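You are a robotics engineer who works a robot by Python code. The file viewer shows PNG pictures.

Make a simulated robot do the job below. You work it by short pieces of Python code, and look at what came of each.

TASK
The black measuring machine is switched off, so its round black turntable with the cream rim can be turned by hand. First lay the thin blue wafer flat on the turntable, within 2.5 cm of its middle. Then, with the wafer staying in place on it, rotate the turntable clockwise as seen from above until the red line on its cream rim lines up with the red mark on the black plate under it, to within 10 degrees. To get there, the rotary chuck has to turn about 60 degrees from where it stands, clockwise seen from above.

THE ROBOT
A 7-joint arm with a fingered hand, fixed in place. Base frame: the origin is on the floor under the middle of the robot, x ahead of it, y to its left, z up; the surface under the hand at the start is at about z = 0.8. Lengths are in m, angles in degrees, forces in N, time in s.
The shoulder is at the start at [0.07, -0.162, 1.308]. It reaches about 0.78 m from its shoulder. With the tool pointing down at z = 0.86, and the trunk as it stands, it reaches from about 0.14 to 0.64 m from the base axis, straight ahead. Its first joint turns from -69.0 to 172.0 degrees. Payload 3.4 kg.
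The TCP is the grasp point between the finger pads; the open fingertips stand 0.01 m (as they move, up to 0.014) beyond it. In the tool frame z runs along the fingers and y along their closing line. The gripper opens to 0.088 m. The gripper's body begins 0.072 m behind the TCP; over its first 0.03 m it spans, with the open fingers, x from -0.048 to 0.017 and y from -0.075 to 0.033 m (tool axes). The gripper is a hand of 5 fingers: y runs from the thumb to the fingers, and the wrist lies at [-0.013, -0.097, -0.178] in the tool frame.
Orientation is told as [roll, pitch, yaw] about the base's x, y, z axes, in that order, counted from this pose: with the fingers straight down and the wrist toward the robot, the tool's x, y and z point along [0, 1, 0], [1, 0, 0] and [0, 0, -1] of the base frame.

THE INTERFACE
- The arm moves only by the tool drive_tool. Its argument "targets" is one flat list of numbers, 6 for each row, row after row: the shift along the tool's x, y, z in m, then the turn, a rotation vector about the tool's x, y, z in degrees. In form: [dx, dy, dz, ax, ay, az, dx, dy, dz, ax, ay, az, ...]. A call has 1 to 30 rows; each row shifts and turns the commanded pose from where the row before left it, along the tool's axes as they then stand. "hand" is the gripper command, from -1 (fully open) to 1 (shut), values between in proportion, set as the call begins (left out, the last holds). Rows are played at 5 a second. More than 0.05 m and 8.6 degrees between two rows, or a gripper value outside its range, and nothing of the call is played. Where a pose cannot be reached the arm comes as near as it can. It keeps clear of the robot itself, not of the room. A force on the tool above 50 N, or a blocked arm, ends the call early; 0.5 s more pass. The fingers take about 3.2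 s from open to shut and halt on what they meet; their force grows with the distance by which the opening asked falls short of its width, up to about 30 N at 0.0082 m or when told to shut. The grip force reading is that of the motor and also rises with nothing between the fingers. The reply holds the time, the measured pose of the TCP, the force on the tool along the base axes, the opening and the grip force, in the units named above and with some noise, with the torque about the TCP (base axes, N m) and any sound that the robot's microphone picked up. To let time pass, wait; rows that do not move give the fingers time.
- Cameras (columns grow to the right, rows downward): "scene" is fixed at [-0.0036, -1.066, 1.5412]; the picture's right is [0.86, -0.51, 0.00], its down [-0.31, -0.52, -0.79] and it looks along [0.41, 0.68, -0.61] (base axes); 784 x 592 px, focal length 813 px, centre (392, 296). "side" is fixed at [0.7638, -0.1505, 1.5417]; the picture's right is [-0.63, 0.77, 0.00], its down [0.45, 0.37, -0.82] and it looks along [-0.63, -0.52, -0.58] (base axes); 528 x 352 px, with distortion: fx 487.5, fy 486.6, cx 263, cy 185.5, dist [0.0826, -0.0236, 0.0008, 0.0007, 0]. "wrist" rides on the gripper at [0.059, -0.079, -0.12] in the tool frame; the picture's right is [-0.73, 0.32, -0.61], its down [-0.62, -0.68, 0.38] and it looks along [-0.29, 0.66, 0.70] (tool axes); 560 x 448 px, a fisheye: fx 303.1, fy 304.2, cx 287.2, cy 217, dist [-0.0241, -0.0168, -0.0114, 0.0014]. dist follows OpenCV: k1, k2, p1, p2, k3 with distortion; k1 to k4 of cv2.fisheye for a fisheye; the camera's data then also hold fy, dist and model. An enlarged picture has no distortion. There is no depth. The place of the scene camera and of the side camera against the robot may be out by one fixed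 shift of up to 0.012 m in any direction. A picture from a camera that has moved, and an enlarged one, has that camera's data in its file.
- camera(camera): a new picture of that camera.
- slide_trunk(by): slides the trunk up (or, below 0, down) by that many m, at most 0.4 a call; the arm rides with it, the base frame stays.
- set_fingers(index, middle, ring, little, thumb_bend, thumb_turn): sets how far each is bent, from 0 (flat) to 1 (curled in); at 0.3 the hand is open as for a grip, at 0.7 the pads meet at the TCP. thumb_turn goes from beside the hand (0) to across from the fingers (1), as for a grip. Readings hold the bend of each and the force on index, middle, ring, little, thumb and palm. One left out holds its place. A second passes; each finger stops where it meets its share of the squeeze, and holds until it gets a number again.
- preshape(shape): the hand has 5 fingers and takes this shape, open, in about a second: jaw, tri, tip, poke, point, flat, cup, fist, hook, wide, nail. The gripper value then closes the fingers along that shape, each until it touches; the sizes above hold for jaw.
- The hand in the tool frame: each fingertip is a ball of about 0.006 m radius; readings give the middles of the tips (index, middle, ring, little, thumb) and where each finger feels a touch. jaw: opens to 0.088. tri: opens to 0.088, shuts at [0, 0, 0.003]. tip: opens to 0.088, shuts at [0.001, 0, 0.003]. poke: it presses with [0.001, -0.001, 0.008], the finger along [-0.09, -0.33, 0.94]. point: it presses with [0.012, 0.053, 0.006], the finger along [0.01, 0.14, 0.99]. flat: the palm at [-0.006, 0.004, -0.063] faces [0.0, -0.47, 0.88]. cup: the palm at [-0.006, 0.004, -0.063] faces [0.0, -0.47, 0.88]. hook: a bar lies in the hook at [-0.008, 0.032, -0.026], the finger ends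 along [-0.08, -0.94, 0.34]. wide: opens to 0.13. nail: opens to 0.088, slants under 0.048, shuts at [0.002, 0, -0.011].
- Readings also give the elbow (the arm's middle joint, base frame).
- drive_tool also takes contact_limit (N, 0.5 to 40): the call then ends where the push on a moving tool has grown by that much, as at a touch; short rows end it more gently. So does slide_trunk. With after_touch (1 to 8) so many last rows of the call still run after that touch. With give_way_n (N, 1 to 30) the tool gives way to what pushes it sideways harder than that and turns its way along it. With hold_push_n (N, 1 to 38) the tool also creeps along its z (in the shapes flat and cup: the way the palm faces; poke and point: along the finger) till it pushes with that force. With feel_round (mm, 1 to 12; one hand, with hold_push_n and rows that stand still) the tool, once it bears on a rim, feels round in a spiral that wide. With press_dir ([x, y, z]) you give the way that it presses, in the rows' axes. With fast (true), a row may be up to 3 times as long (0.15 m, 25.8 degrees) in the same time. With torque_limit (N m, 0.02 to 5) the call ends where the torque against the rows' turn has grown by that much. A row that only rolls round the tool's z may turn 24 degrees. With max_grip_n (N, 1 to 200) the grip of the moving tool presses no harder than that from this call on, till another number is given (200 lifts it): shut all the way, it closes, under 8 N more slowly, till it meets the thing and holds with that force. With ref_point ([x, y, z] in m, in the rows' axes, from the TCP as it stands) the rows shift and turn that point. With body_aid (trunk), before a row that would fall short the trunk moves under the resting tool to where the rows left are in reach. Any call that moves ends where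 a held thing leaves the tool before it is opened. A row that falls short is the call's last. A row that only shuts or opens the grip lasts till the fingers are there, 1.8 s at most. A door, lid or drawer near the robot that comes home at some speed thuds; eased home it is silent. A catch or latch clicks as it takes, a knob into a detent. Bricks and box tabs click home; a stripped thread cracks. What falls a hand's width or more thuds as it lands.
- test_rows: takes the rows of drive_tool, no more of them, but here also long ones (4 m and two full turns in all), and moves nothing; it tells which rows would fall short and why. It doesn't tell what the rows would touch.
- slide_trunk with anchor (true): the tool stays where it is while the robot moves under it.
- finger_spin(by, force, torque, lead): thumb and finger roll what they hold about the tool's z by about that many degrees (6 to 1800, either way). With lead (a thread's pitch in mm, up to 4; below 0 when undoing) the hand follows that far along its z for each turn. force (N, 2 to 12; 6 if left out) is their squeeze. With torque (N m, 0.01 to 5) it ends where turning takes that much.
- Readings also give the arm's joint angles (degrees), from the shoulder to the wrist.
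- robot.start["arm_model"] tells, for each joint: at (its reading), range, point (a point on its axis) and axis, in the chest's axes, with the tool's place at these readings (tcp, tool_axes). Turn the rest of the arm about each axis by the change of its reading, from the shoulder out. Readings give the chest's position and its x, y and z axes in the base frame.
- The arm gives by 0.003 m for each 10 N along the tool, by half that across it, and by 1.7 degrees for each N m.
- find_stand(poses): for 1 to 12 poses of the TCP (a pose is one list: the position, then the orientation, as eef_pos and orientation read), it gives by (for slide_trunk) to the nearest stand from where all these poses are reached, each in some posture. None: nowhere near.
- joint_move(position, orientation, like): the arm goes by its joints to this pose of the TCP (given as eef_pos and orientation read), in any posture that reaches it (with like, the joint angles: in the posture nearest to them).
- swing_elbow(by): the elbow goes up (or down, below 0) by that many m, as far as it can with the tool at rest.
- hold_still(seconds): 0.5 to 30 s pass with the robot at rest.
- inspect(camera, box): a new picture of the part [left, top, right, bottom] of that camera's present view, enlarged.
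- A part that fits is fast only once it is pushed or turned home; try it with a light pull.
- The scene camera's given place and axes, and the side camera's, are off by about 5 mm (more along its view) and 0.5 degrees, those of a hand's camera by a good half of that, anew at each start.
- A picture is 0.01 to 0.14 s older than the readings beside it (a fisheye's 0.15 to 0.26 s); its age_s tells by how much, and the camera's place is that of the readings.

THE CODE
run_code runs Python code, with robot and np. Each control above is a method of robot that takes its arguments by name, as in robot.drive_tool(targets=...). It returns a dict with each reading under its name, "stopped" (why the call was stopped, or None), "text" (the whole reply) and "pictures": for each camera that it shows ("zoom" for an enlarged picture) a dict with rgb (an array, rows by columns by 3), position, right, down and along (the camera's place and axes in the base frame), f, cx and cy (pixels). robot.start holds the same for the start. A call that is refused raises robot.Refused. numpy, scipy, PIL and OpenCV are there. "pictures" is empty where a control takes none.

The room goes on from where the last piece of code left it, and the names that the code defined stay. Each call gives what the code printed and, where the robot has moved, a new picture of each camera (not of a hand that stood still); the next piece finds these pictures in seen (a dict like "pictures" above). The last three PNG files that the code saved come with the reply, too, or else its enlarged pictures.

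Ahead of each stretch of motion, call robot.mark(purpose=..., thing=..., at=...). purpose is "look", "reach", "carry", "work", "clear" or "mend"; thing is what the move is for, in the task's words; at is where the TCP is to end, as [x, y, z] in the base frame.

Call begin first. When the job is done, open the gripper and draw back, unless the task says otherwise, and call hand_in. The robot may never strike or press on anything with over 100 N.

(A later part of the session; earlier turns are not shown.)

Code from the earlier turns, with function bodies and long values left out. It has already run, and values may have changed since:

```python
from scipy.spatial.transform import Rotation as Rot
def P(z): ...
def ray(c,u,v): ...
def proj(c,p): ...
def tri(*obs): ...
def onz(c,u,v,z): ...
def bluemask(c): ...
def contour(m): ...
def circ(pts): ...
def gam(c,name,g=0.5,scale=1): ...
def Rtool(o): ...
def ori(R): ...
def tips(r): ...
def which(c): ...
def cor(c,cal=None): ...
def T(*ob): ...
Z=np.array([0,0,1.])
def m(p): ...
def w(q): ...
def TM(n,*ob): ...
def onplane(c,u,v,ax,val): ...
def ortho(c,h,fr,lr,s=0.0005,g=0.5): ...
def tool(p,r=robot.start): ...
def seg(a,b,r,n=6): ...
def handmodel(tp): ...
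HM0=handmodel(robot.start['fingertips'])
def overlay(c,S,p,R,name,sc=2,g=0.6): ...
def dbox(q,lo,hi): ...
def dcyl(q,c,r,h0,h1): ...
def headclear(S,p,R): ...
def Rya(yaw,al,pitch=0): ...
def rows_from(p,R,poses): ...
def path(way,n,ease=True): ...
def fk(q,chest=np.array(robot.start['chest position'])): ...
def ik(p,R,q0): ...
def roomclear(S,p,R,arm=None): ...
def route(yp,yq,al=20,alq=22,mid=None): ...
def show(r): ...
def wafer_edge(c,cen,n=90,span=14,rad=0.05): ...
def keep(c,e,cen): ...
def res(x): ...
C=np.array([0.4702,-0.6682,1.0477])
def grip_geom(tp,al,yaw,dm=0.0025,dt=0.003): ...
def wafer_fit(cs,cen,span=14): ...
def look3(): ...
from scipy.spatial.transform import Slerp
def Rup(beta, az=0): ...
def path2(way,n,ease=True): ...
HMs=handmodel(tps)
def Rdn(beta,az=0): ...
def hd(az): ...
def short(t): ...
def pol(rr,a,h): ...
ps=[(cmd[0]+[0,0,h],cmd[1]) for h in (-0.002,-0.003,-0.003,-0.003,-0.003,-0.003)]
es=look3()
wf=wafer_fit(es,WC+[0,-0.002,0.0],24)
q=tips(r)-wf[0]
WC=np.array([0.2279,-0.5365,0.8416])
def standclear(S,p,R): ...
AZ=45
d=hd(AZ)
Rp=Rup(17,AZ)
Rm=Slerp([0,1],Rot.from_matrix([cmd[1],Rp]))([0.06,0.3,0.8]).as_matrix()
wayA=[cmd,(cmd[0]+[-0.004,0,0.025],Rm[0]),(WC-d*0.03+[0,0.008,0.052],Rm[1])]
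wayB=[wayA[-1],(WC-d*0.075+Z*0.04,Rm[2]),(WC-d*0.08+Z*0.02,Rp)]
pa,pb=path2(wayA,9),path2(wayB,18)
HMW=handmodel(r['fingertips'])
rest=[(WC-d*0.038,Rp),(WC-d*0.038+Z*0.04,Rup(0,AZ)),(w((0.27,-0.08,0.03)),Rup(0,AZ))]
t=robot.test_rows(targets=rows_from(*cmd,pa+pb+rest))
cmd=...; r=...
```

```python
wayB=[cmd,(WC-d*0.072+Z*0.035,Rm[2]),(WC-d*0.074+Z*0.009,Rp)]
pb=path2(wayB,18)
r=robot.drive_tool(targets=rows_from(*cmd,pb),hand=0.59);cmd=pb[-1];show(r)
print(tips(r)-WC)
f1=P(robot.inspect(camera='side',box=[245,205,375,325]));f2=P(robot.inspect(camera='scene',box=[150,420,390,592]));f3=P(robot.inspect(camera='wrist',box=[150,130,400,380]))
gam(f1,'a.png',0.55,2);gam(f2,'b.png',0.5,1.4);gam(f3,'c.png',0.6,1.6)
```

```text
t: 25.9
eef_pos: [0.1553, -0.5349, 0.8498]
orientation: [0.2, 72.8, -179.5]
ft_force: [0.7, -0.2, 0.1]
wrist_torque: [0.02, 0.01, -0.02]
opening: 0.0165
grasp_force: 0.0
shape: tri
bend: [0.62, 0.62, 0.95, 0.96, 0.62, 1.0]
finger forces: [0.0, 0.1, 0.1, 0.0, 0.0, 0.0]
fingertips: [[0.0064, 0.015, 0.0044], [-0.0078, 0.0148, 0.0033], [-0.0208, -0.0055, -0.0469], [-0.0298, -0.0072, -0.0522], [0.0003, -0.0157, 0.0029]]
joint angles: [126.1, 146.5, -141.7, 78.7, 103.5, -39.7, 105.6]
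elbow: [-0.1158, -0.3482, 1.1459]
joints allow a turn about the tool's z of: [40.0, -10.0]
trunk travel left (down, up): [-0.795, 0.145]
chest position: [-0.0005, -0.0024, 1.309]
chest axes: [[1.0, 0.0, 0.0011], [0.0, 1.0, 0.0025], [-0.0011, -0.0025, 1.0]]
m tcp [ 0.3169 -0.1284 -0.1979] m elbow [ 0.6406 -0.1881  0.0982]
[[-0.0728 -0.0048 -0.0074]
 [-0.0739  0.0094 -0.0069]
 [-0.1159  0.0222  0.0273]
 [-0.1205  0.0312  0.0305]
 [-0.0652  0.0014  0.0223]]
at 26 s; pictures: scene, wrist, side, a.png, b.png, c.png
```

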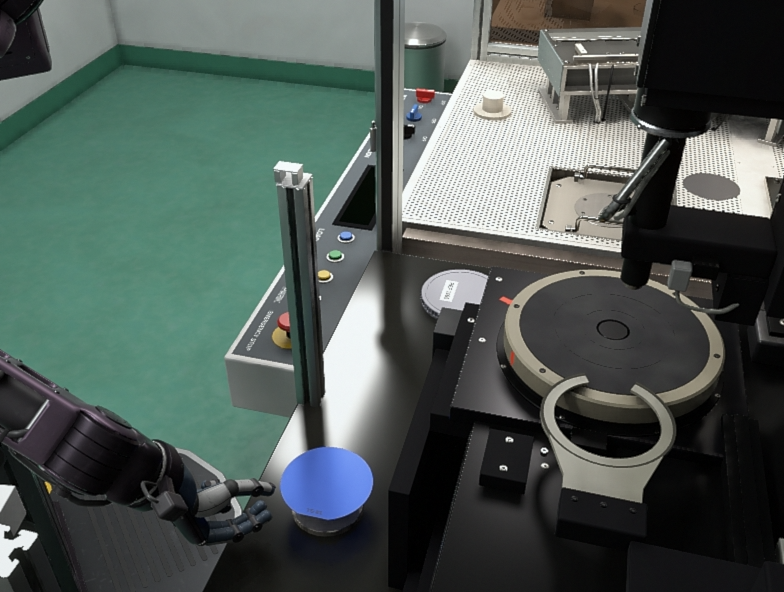

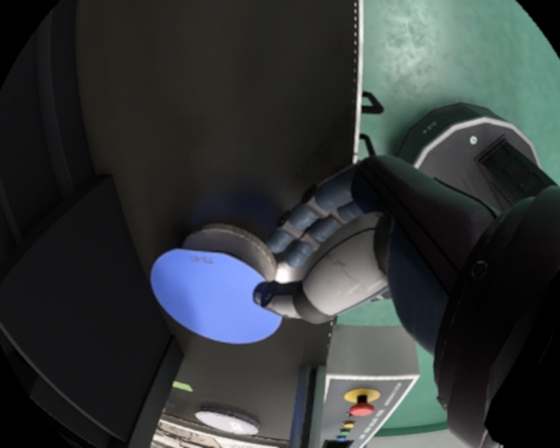

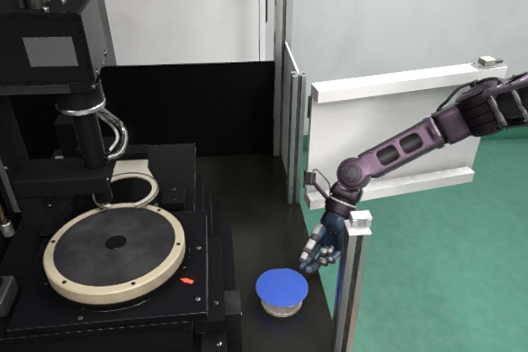

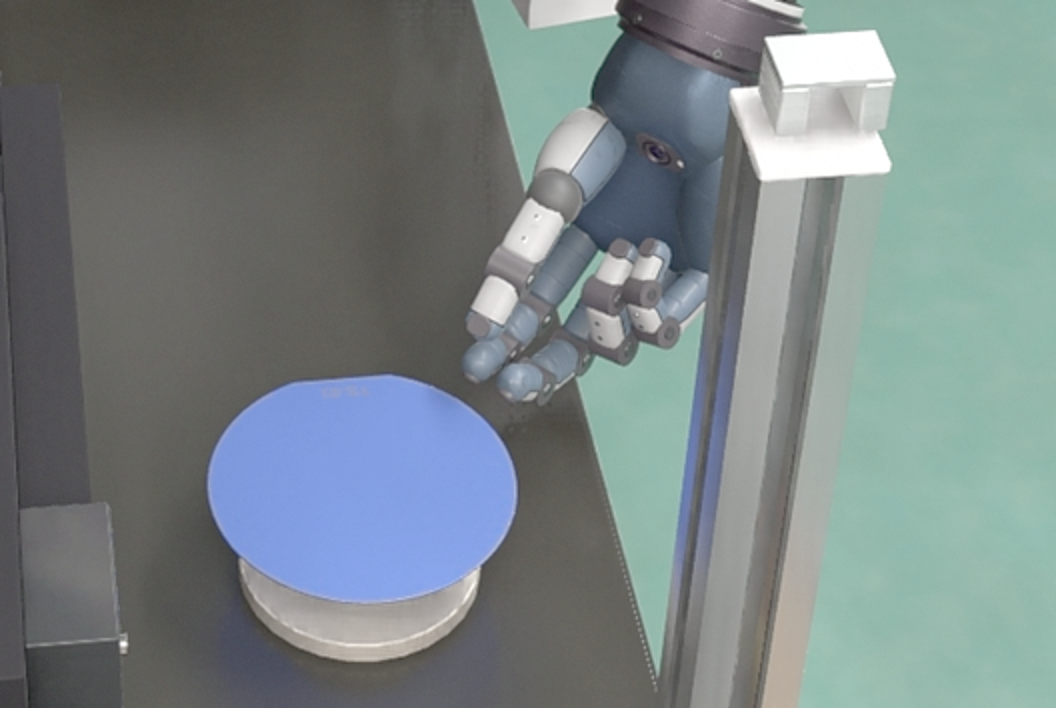

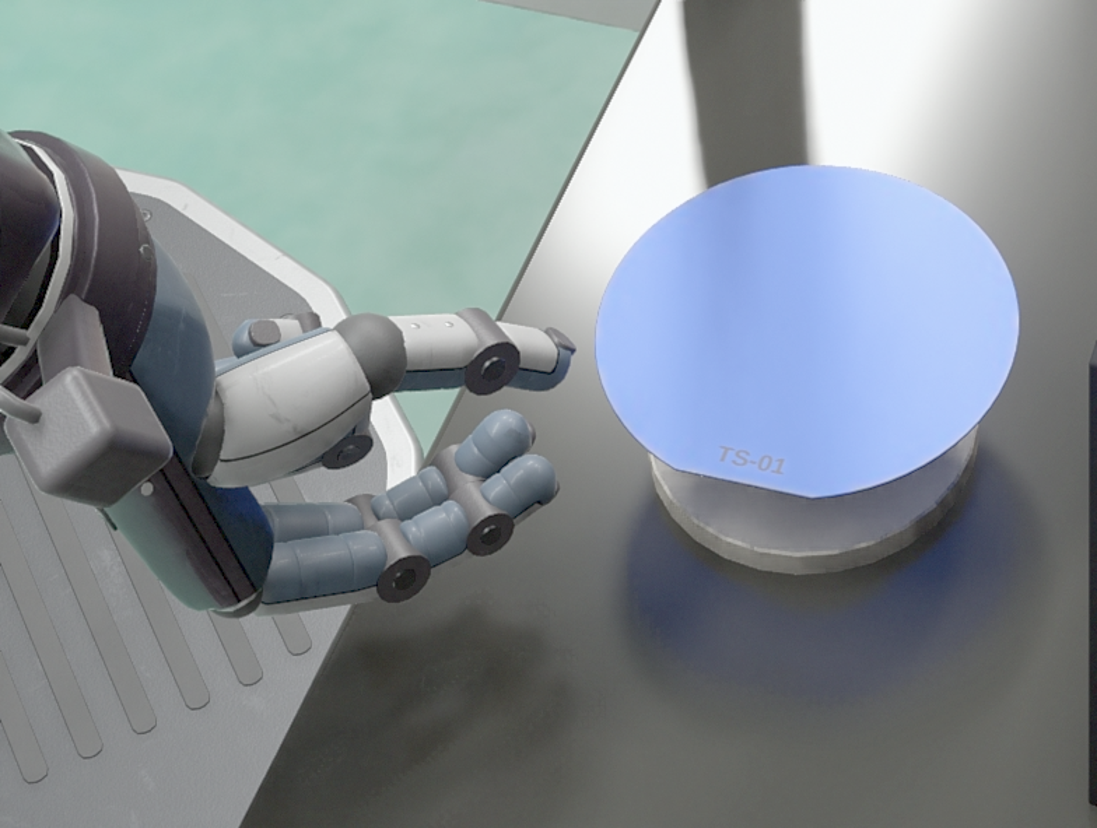

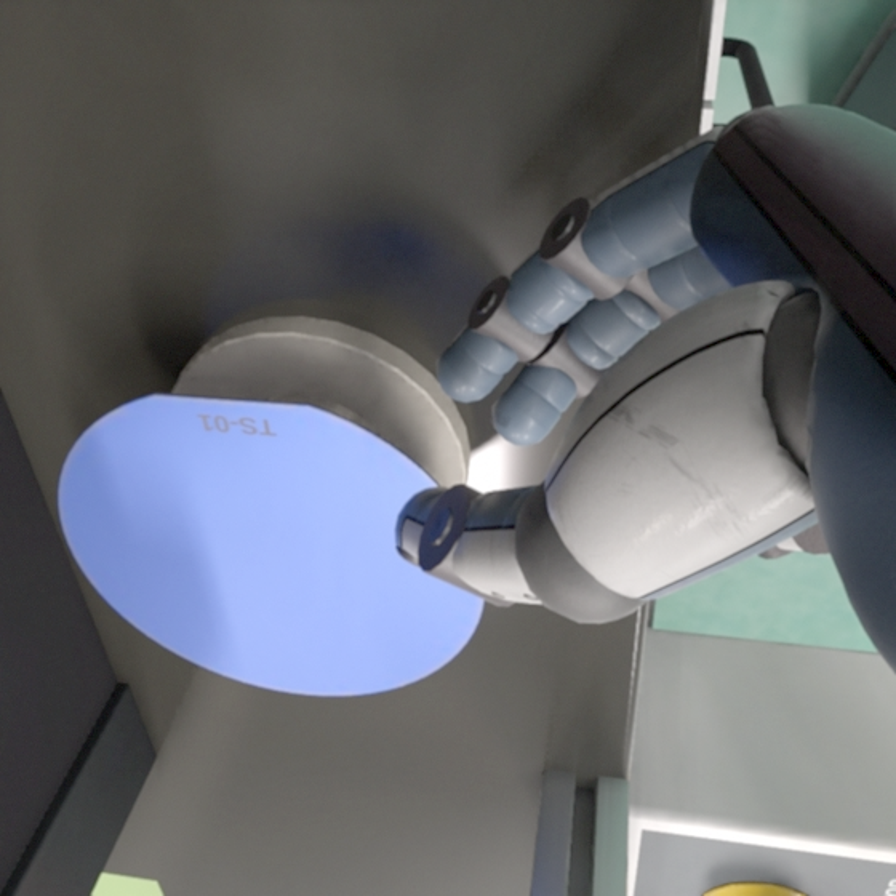

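```python
r3=r;R3=Rtool(r['orientation']);p3=np.array(r['eef_pos'])
print(proj(cor(f1),tips(r))*2,proj(cor(f2),tips(r))*1.4,proj(cor(f3),tips(r))*1.6)
for n,ob in [('idx pip side',[(f2,404/1.4,579/1.4),(f3,565/1.6,227/1.6)]),('idx dip side',[(f2,491/1.4,534/1.4),(f3,488/1.6,303/1.6)]),('th ip side',[(f2,493/1.4,368/1.4),(f3,444/1.6,530/1.6)]),('idx tip',[(f2,533/1.4,478/1.4),(f3,466/1.6,374/1.6),(f1,481/2,362/2)]),('mid tip',[(f2,507/1.4,434/1.4),(f3,521/1.6,417/1.6),(f1,518/2,382/2)])]:
    p,e=T(*ob);print(n,tool(p,r),p-WC,e)
print('mid pip?',tool(onz(cor(f1),583/2,361/2,0.825),r),tool(onz(cor(f1),583/2,361/2,0.82),r))
for zz in (0.806,0.808,0.81):
    qq=np.array([onz(cor(f3),u/1.6,v/1.6,zz) for u,v in [(176,390),(210,350),(270,332),(340,340),(400,372),(445,425),(462,470)]]);print(zz,circ(qq),np.linalg.norm(onz(cor(f3),345/1.6,407/1.6,zz)[:2]-WC[:2]))
print(wafer_fit((f1,f2,f3),WC))
```

```text
[[479.3605 366.3446]
 [515.321  382.5351]
 [623.0972 258.8491]
 [653.638  256.2258]
 [485.3476 323.1844]] [[532.1158 488.6223]
 [503.025  445.3853]
 [290.9008 383.359 ]
 [255.1739 354.5626]
 [540.9684 371.5434]] [[458.5181 375.824 ]
 [515.3821 417.9392]
 [750.2637 478.5159]
 [819.1575 514.6212]
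 [426.8686 528.6907]]
idx pip side [ 0.0134  0.0284 -0.0281] [-0.1078 -0.012  -0.0106] [0.0014, 0.0014]
idx dip side [ 0.0114  0.0227 -0.0069] [-0.0858 -0.0099 -0.0114] [0.0013, 0.0013]
th ip side [ 0.0037 -0.0225 -0.0116] [-0.077  -0.0021  0.0331] [0.0008, 0.0008]
idx tip [0.0059 0.0138 0.0035] [-0.0733 -0.0043 -0.006 ] [0.0016, 0.0016, 0.0005]
mid tip [-0.0089  0.0141  0.0034] [-0.0735  0.0105 -0.0063] [0.0016, 0.0015, 0.0004]
mid pip? [-0.015   0.0334 -0.0241] [-0.0125  0.0395 -0.0268]
0.806 (array([ 0.2216, -0.5388,  0.0368]), np.float64(6.320065121252771e-05)) 0.024962700359368085
0.808 (array([ 0.2196, -0.5395,  0.0364]), np.float64(6.196379073742514e-05)) 0.026843166561570157
0.81 (array([ 0.2176, -0.5402,  0.0359]), np.float64(6.16302585584802e-05)) 0.02872560370592563
(array([ 0.2283, -0.5361,  0.842 ]), array([-0.257, -0.023]), [90, 89, 52], np.float64(0.00020716052586563366))
at 26 s; pictures: none, as the robot has not moved
```

```python
Rp=Rup(11,AZ);pg=np.r_[(WC-d*0.039)[:2]+[0,-0.0015],0.8428]
robot.mark(purpose='reach',thing='thin blue wafer',at=[float(a) for a in pg])
ps=path2([cmd,(pg-d*0.02,Rup(13,AZ)),(pg,Rp)],7)
t=robot.test_rows(targets=rows_from(*cmd,ps+[(pg+Z*0.04,Rup(0,AZ))]));print(short(t))
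if short(t)=='OK':
    r=robot.drive_tool(targets=rows_from(*cmd,ps),contact_limit=4);cmd=ps[-1];show(r)
    if r['stopped']: cmd=(np.array(r['eef_pos']),Rtool(r['orientation']))
    def look4():
        f1=P(robot.inspect(camera='side',box=[240,225,345,325]));f2=P(robot.inspect(camera='scene',box=[210,415,390,560]));f3=P(robot.inspect(camera='wrist',box=[130,170,370,390]))
        gam(f1,'a.png',0.55,2);gam(f2,'b.png',0.5,1.2);gam(f3,'c.png',0.6,1.6);return f1,f2,f3
    es=look4();print(tips(r)-WC,wafer_fit(es,WC))
    e=wafer_edge(es[2],WC,90,20)
    for zz in (0.839,0.8416,0.844): print(zz,keep(es[2],e,np.r_[WC[:2],zz])[1])
```

```text
OK
t: 28.0
eef_pos: [0.191, -0.5373, 0.8434]
orientation: [0.6, 78.9, -179.4]
ft_force: [0.2, 0.5, -0.4]
wrist_torque: [-0.01, -0.02, -0.03]
opening: 0.0165
grasp_force: 0.0
shape: tri
bend: [0.62, 0.62, 0.95, 0.96, 0.62, 1.0]
finger forces: [0.0, 0.0, 0.0, 0.0, 0.0, 0.0]
fingertips: [[0.0064, 0.015, 0.0044], [-0.0078, 0.0148, 0.0033], [-0.0208, -0.0055, -0.0469], [-0.0298, -0.0072, -0.0522], [0.0003, -0.0157, 0.0029]]
joint angles: [133.7, 146.3, -144.3, 72.6, 109.6, -39.3, 97.5]
elbow: [-0.0934, -0.3481, 1.1201]
joints allow a turn about the tool's z of: [40.0, -10.0]
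trunk travel left (down, up): [-0.795, 0.145]
chest position: [-0.0014, -0.0033, 1.3084]
chest axes: [[1.0, 0.0, 0.001], [0.0, 1.0, 0.0024], [-0.001, -0.0024, 1.0]]
m tcp [ 0.29   -0.1049 -0.2043] m elbow [ 0.6249 -0.1722  0.0724]
[[-0.0355 -0.0072 -0.0138]
 [-0.0365  0.007  -0.0134]
 [-0.0819  0.02    0.0162]
 [-0.0867  0.029   0.0189]
 [-0.031  -0.0011  0.0166]] (array([ 0.2283, -0.536 ,  0.842 ]), array([-0.162, -0.063]), [85, 81, 74], np.float64(0.00020062699960203545))
0.839 [ 0.2269 -0.537   0.0495]
0.8416 [ 0.2235 -0.5384  0.0484]
0.844 [ 0.2204 -0.5398  0.0473]
at 28 s; pictures: scene, wrist, side, a.png, b.png, c.png
```

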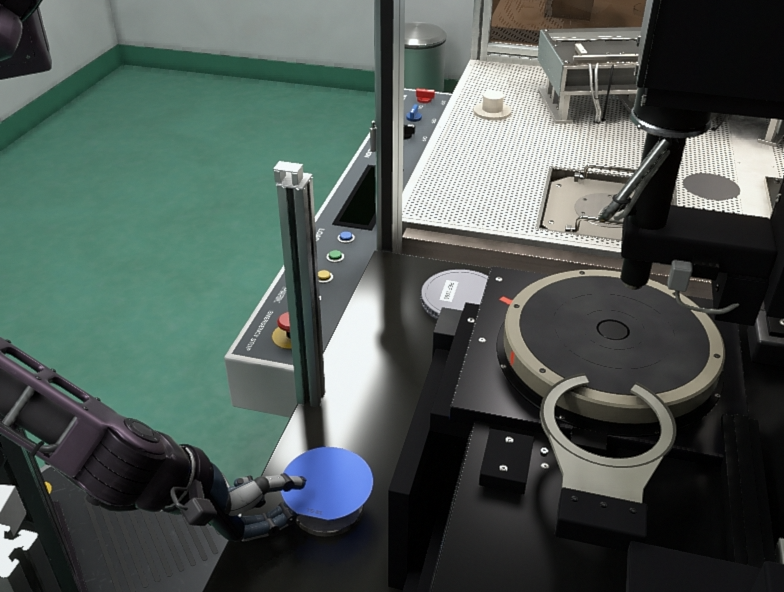

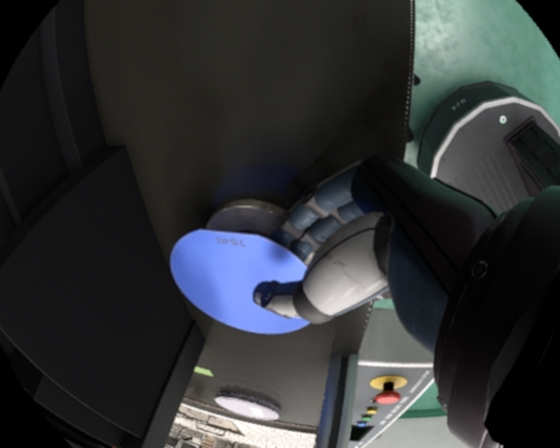

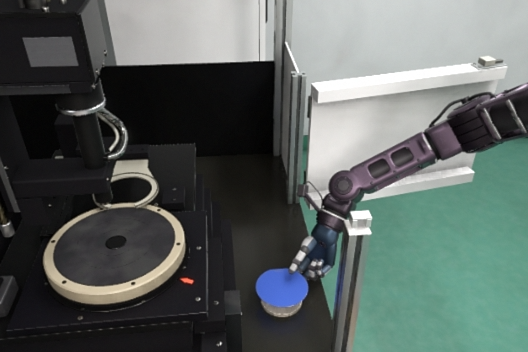

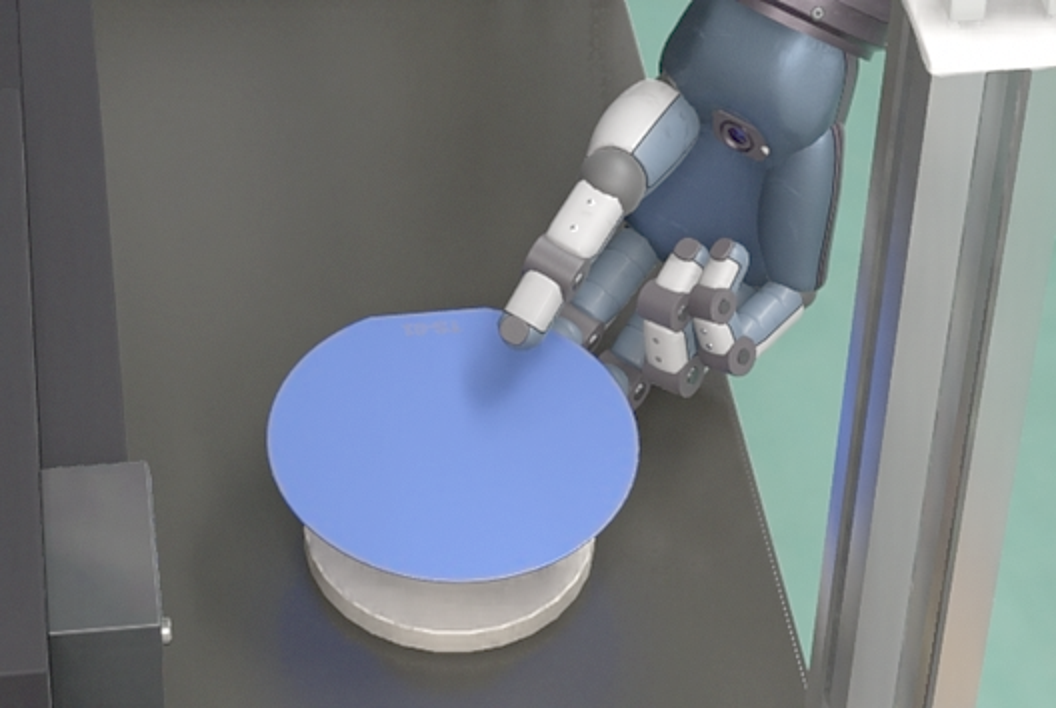

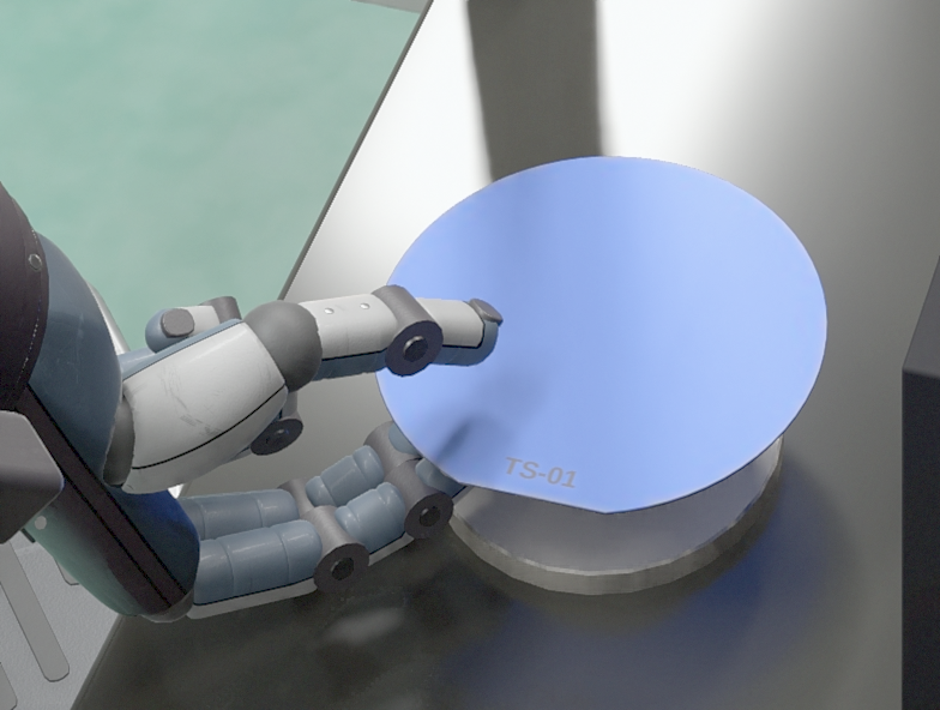

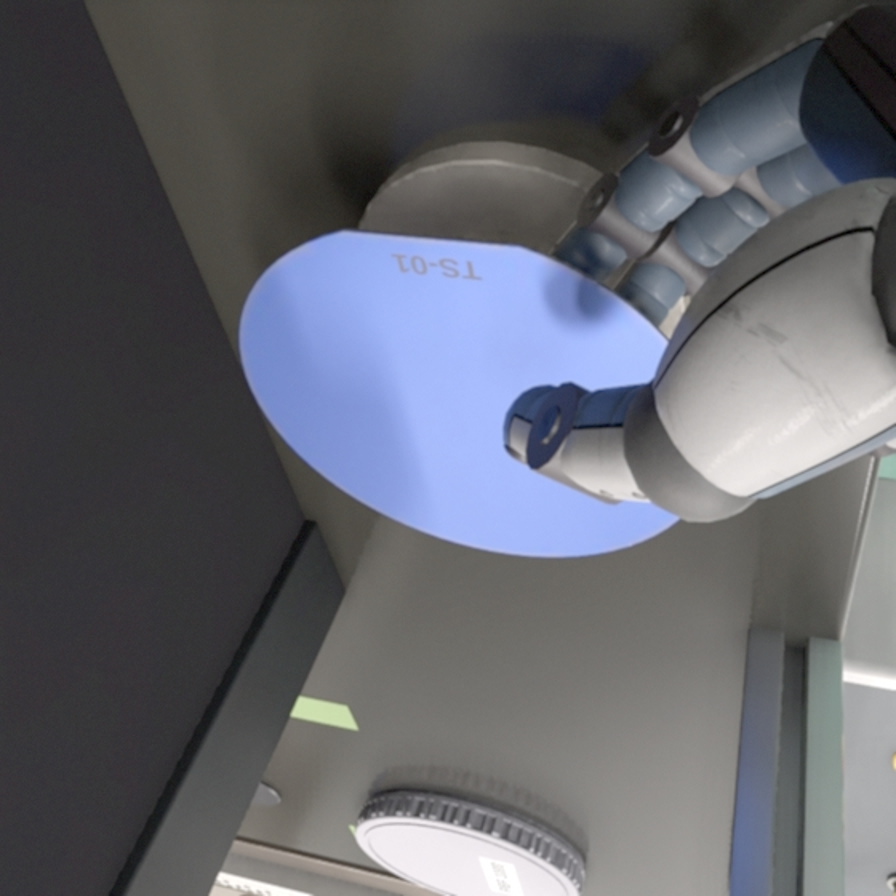

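```python
ps=[(cmd[0]+[0,0,h],Rup(b,AZ)) for h,b in ((-0.001,10),(-0.0015,9),(-0.0015,9),(-0.0015,9),(-0.0015,9),(-0.0015,9),(-0.0015,9))]
r=robot.drive_tool(targets=rows_from(*cmd,ps),hand=1,max_grip_n=8);cmd=ps[-1];show(r)
if r['stopped']: cmd=(np.array(r['eef_pos']),Rtool(r['orientation']))
es=look4();wf=wafer_fit(es,WC,24);print(tips(r)-WC,wf,tool(wf[0],r))
```

```text
t: 29.7
eef_pos: [0.189, -0.5372, 0.8416]
orientation: [0.3, 80.7, -179.6]
ft_force: [0.0, 0.0, 1.2]
mean force: [0.04, -0.18, -0.05]
wrist_torque: [0.01, 0.01, 0.01]
opening: 0.0
grasp_force: 8.1
shape: tri
bend: [0.7, 0.71, 0.99, 1.0, 0.7, 1.0]
finger forces: [4.6, 3.1, 0.0, 0.0, 7.8, 0.0]
fingertips: [[0.0069, 0.0044, 0.0038], [-0.0069, 0.0056, 0.003], [-0.0211, -0.0053, -0.0524], [-0.03, -0.0066, -0.0569], [-0.0001, -0.0049, 0.0013]]
touch: [[0.0062, -0.0007, 0.0027], [-0.0065, -0.0002, 0.0023], -, -, [0.0004, -0.0014, 0.0031]]
joint angles: [134.5, 146.8, -144.3, 70.8, 113.3, -39.9, 93.2]
elbow: [-0.0912, -0.3441, 1.1177]
joints allow a turn about the tool's z of: [40.0, 0.0]
trunk travel left (down, up): [-0.795, 0.145]
chest position: [-0.0015, -0.0032, 1.3082]
chest axes: [[1.0, 0.0, 0.0011], [0.0, 1.0, 0.0024], [-0.0011, -0.0024, 1.0]]
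m tcp [ 0.2915 -0.1062 -0.2061] m elbow [ 0.6261 -0.1678  0.07  ]
[[-0.0358 -0.0076 -0.005 ]
 [-0.0369  0.0062 -0.006 ]
 [-0.0898  0.0203  0.0137]
 [-0.094   0.0292  0.0157]
 [-0.0368 -0.0006  0.0046]] (array([ 0.2275, -0.5357,  0.8426]), array([0.2118, 1.6624]), [83, 81, 75], np.float64(0.00018408997957266443)) [-0.0014 -0.0072  0.0378]
at 30 s; pictures: scene, wrist, side, a.png, b.png, c.png
```

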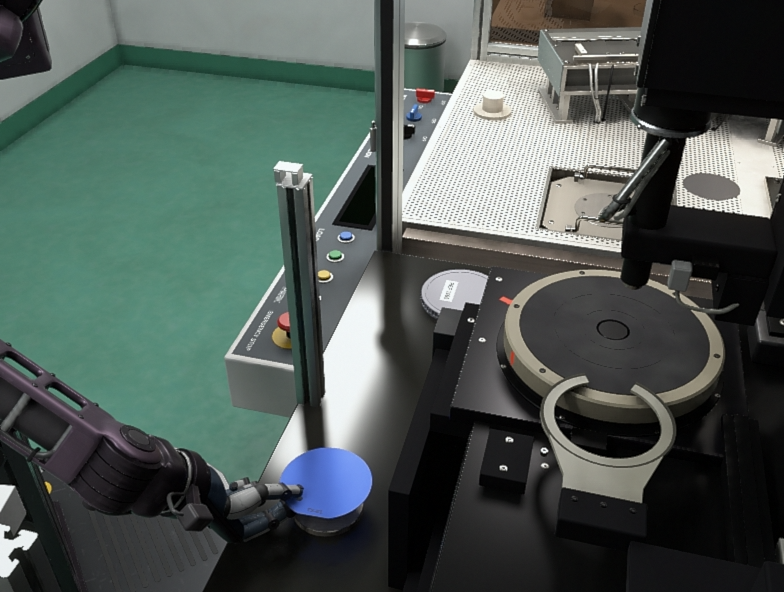

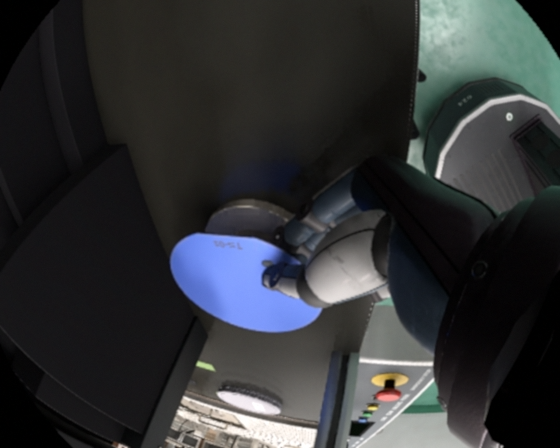

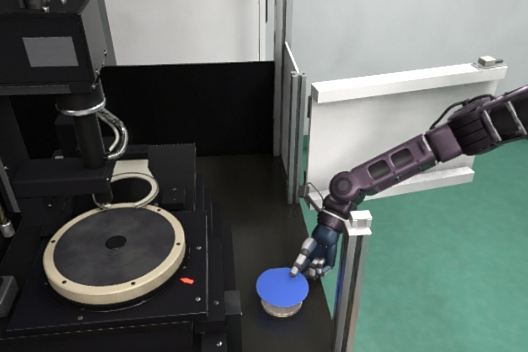

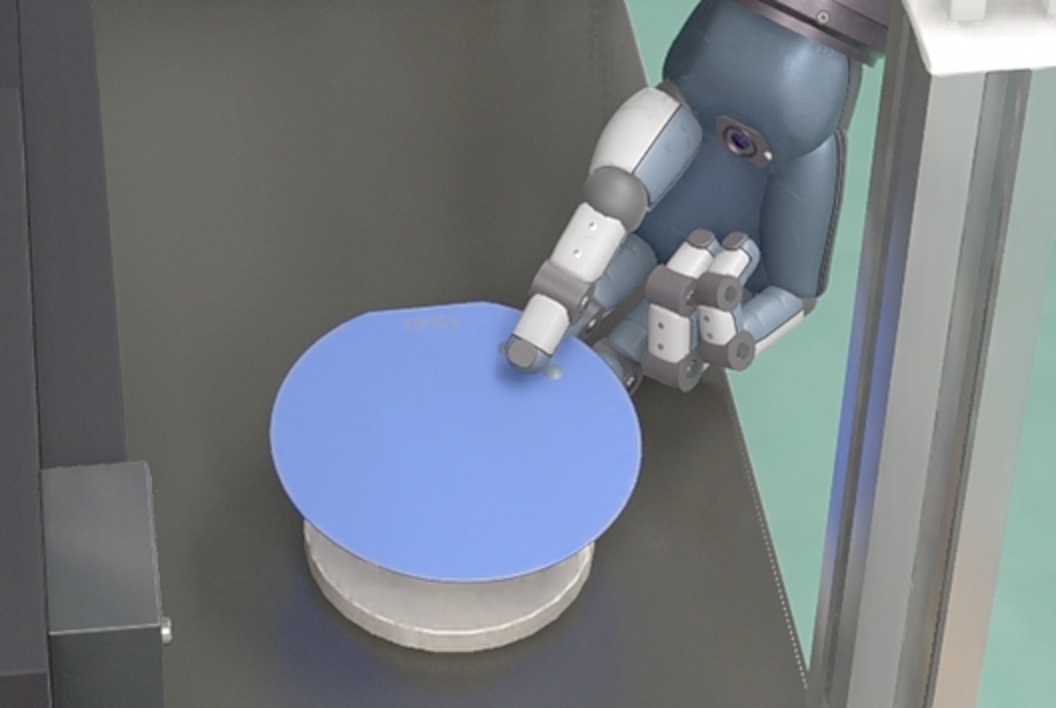

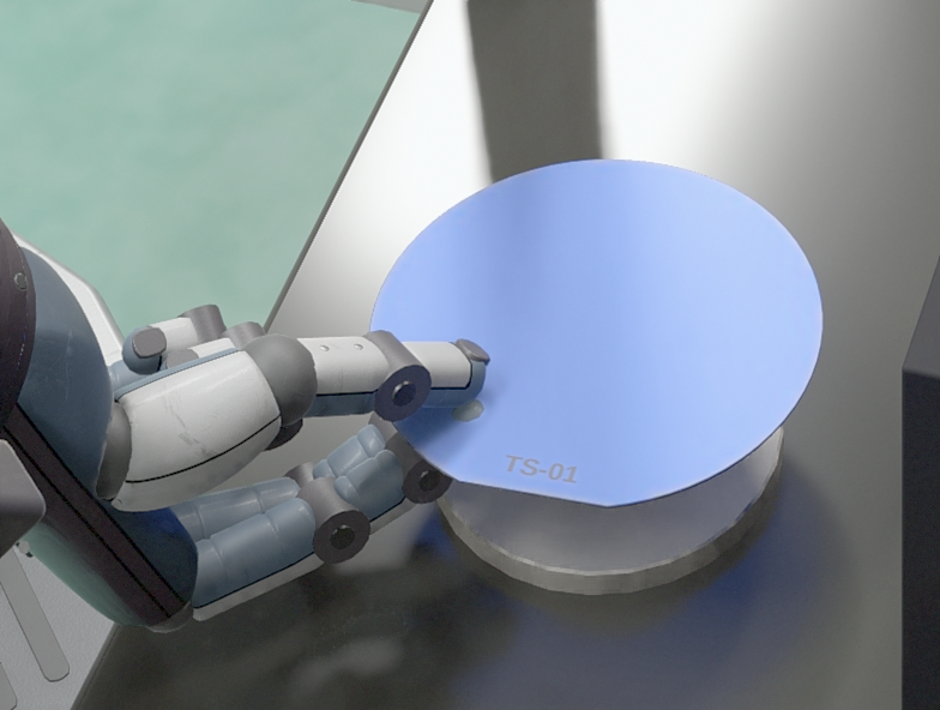

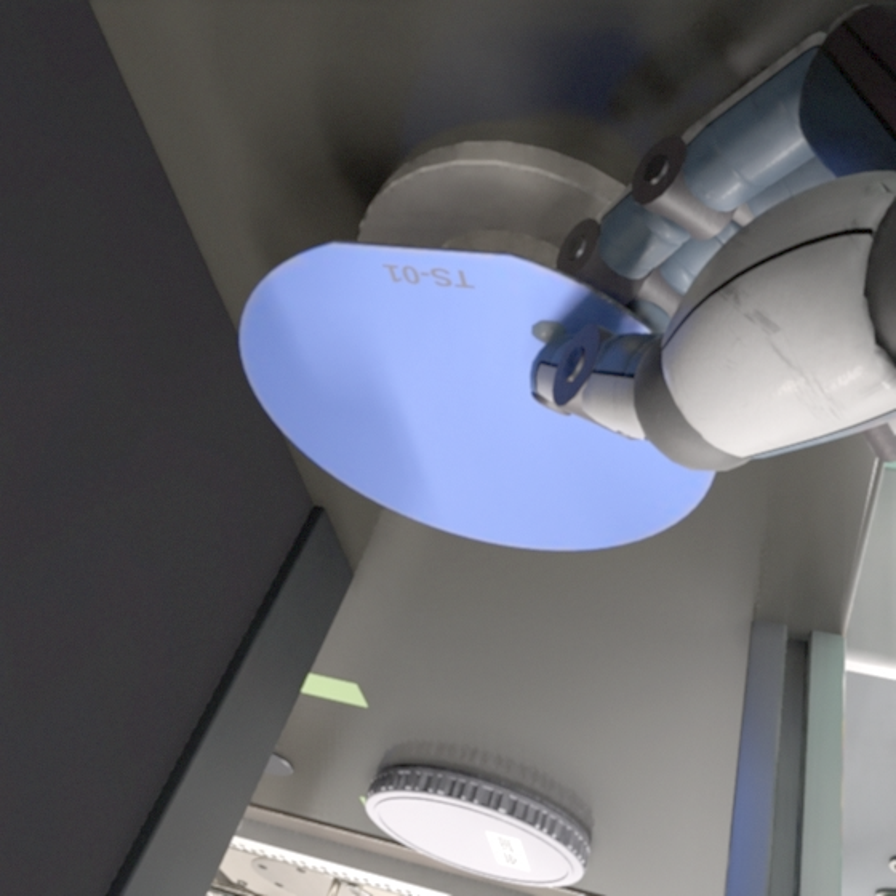

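```python
AQ=22;dq=hd(AQ)
robot.mark(purpose='carry',thing='thin blue wafer',at=[float(a) for a in C-dq*0.112])
ps=[(cmd[0]+[0,0,h],cmd[1]) for h in (0.002,0.006,0.011,0.015)]
r=robot.drive_tool(targets=rows_from(*cmd,ps));cmd=ps[-1];show(r)
if r['stopped']: cmd=(np.array(r['eef_pos']),Rtool(r['orientation']))
es=look4();wf=wafer_fit(es,WC+[0,0,0.013],30);print(wf,tool(wf[0],r))
```

```text
t: 30.8
eef_pos: [0.1891, -0.537, 0.8562]
orientation: [0.4, 80.5, -179.5]
ft_force: [1.3, 0.2, 0.6]
wrist_torque: [0.04, -0.04, -0.01]
opening: 0.0
grasp_force: 8.1
shape: tri
bend: [0.7, 0.71, 1.0, 1.0, 0.7, 1.0]
finger forces: [4.2, 3.4, 0.0, 0.0, 7.6, 0.0]
fingertips: [[0.0071, 0.0029, 0.0024], [-0.0069, 0.0056, 0.003], [-0.0209, -0.0042, -0.0533], [-0.0304, -0.005, -0.0588], [-0.0007, -0.0046, 0.0028]]
touch: [[0.0069, 0.0005, 0.0037], [-0.0074, 0.0002, 0.0023], -, -, [0.001, -0.0011, 0.0032]]
joint angles: [131.2, 146.2, -143.3, 75.0, 112.9, -38.8, 96.5]
elbow: [-0.0979, -0.3474, 1.129]
joints allow a turn about the tool's z of: [40.0, -10.0]
trunk travel left (down, up): [-0.795, 0.145]
chest position: [-0.0016, -0.0032, 1.3082]
chest axes: [[1.0, 0.0, 0.0011], [0.0, 1.0, 0.0024], [-0.0011, -0.0024, 1.0]]
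m tcp [ 0.2915 -0.106  -0.1915] m elbow [ 0.6285 -0.1749  0.0813]
(array([ 0.2272, -0.536 ,  0.854 ]), array([6.5676, 2.9966]), [89, 81, 51], np.float64(0.00015514202649114656)) [-0.001  -0.0041  0.038 ]
at 31 s; pictures: scene, wrist, side, a.png, b.png, c.png
```

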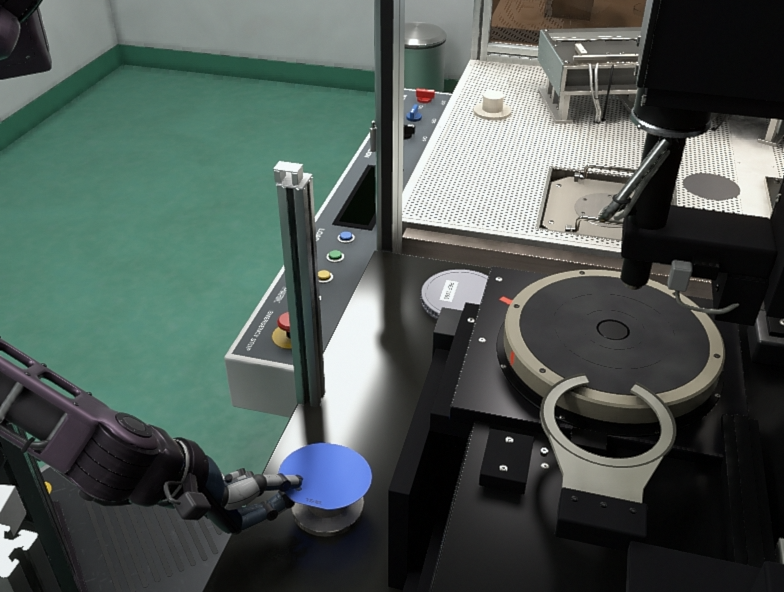

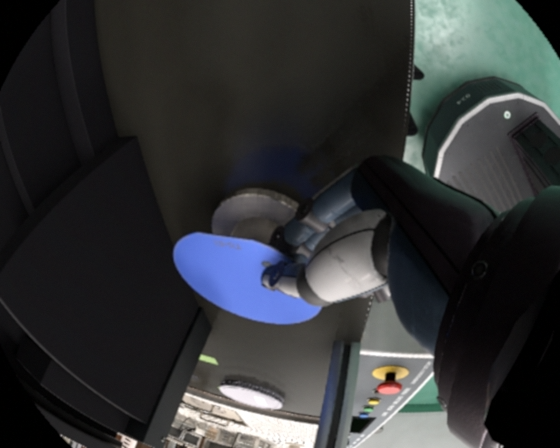

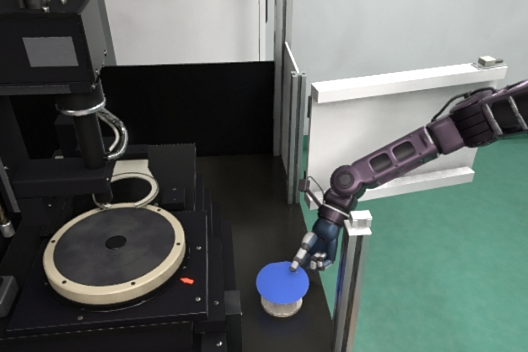

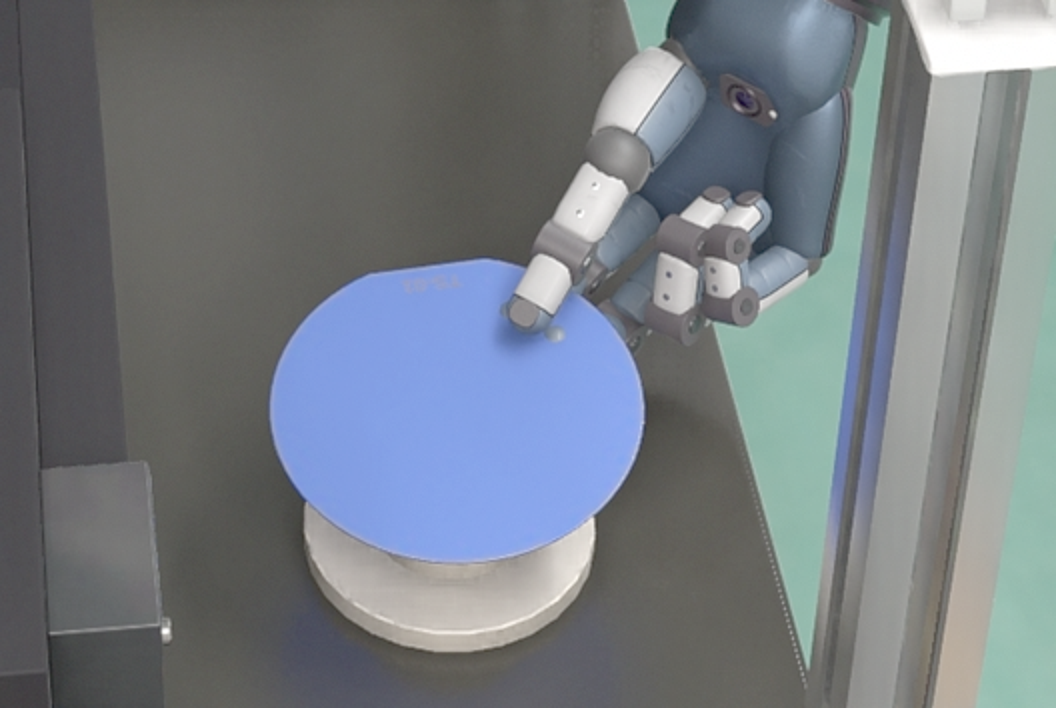

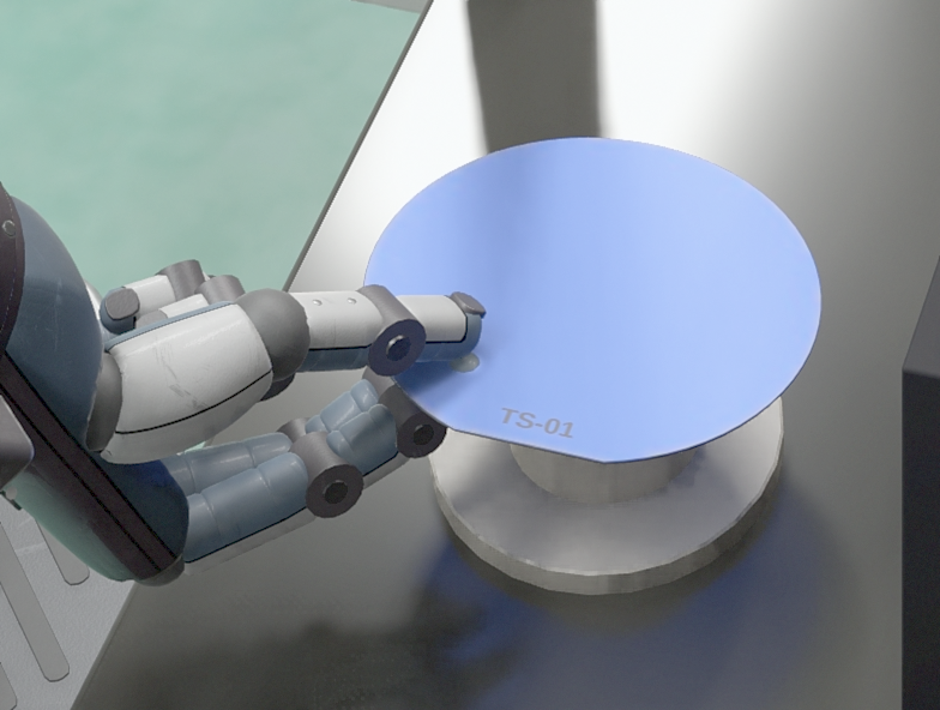

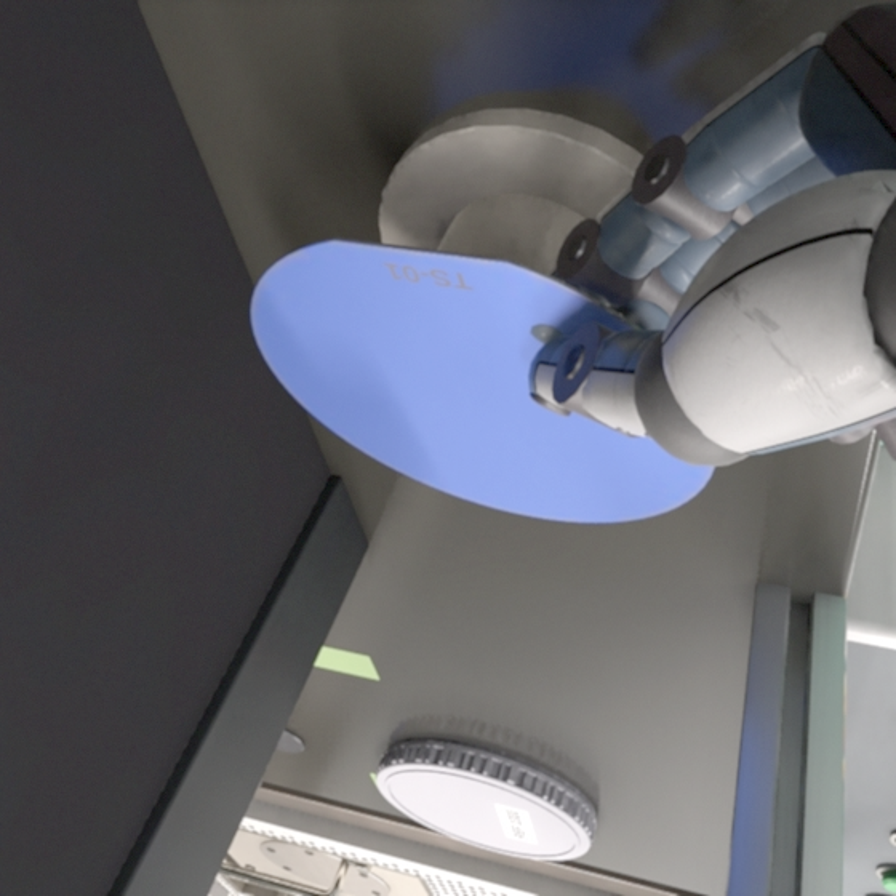

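```python
wt=tool(wf[0],r)
ps=path2([cmd,(cmd[0]+[0,0,0.012],Rup(0,AZ))],5)
t=robot.test_rows(targets=rows_from(*cmd,ps));print(short(t))
if short(t)=='OK':
    r=robot.drive_tool(targets=rows_from(*cmd,ps));cmd=ps[-1];show(r)
    if r['stopped']: cmd=(np.array(r['eef_pos']),Rtool(r['orientation']))
    es=look4();wf=wafer_fit(es,np.array(r['eef_pos'])+Rtool(r['orientation'])@(wt+[0,0.003,0]),30);print(wf,tool(wf[0],r))
```

```text
OK
t: 32.1
eef_pos: [0.1897, -0.5368, 0.8687]
orientation: [148.8, 89.9, -31.1]
ft_force: [0.1, 0.7, -0.2]
wrist_torque: [0.03, 0.01, 0.0]
opening: 0.0
grasp_force: 8.4
shape: tri
bend: [0.7, 0.71, 1.0, 1.0, 0.7, 1.0]
finger forces: [4.3, 3.4, 0.0, 0.0, 7.6, 0.0]
fingertips: [[0.0071, 0.0029, 0.0024], [-0.0069, 0.0056, 0.003], [-0.0209, -0.0042, -0.0533], [-0.0304, -0.005, -0.0588], [-0.0007, -0.0046, 0.0028]]
touch: [[0.0063, -0.0004, 0.0026], [-0.0064, -0.0002, 0.0015], -, -, [0.0013, -0.0012, 0.0034]]
joint angles: [132.5, 147.2, -144.2, 69.8, 131.7, -41.4, 78.2]
elbow: [-0.0978, -0.3431, 1.124]
joints allow a turn about the tool's z of: [40.0, 0.0]
trunk travel left (down, up): [-0.795, 0.145]
chest position: [-0.0016, -0.0033, 1.3085]
chest axes: [[1.0, 0.0, 0.0011], [0.0, 1.0, 0.0024], [-0.0011, -0.0024, 1.0]]
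m tcp [ 0.2913 -0.1054 -0.179 ] m elbow [ 0.6315 -0.1718  0.0763]
(array([ 0.2274, -0.536 ,  0.8693]), array([-0.0923,  1.0199]), [86, 81, 79], np.float64(0.001327997503739655)) [-0.0007 -0.0005  0.0377]
at 32 s; pictures: scene, wrist, side, a.png, b.png, c.png
```

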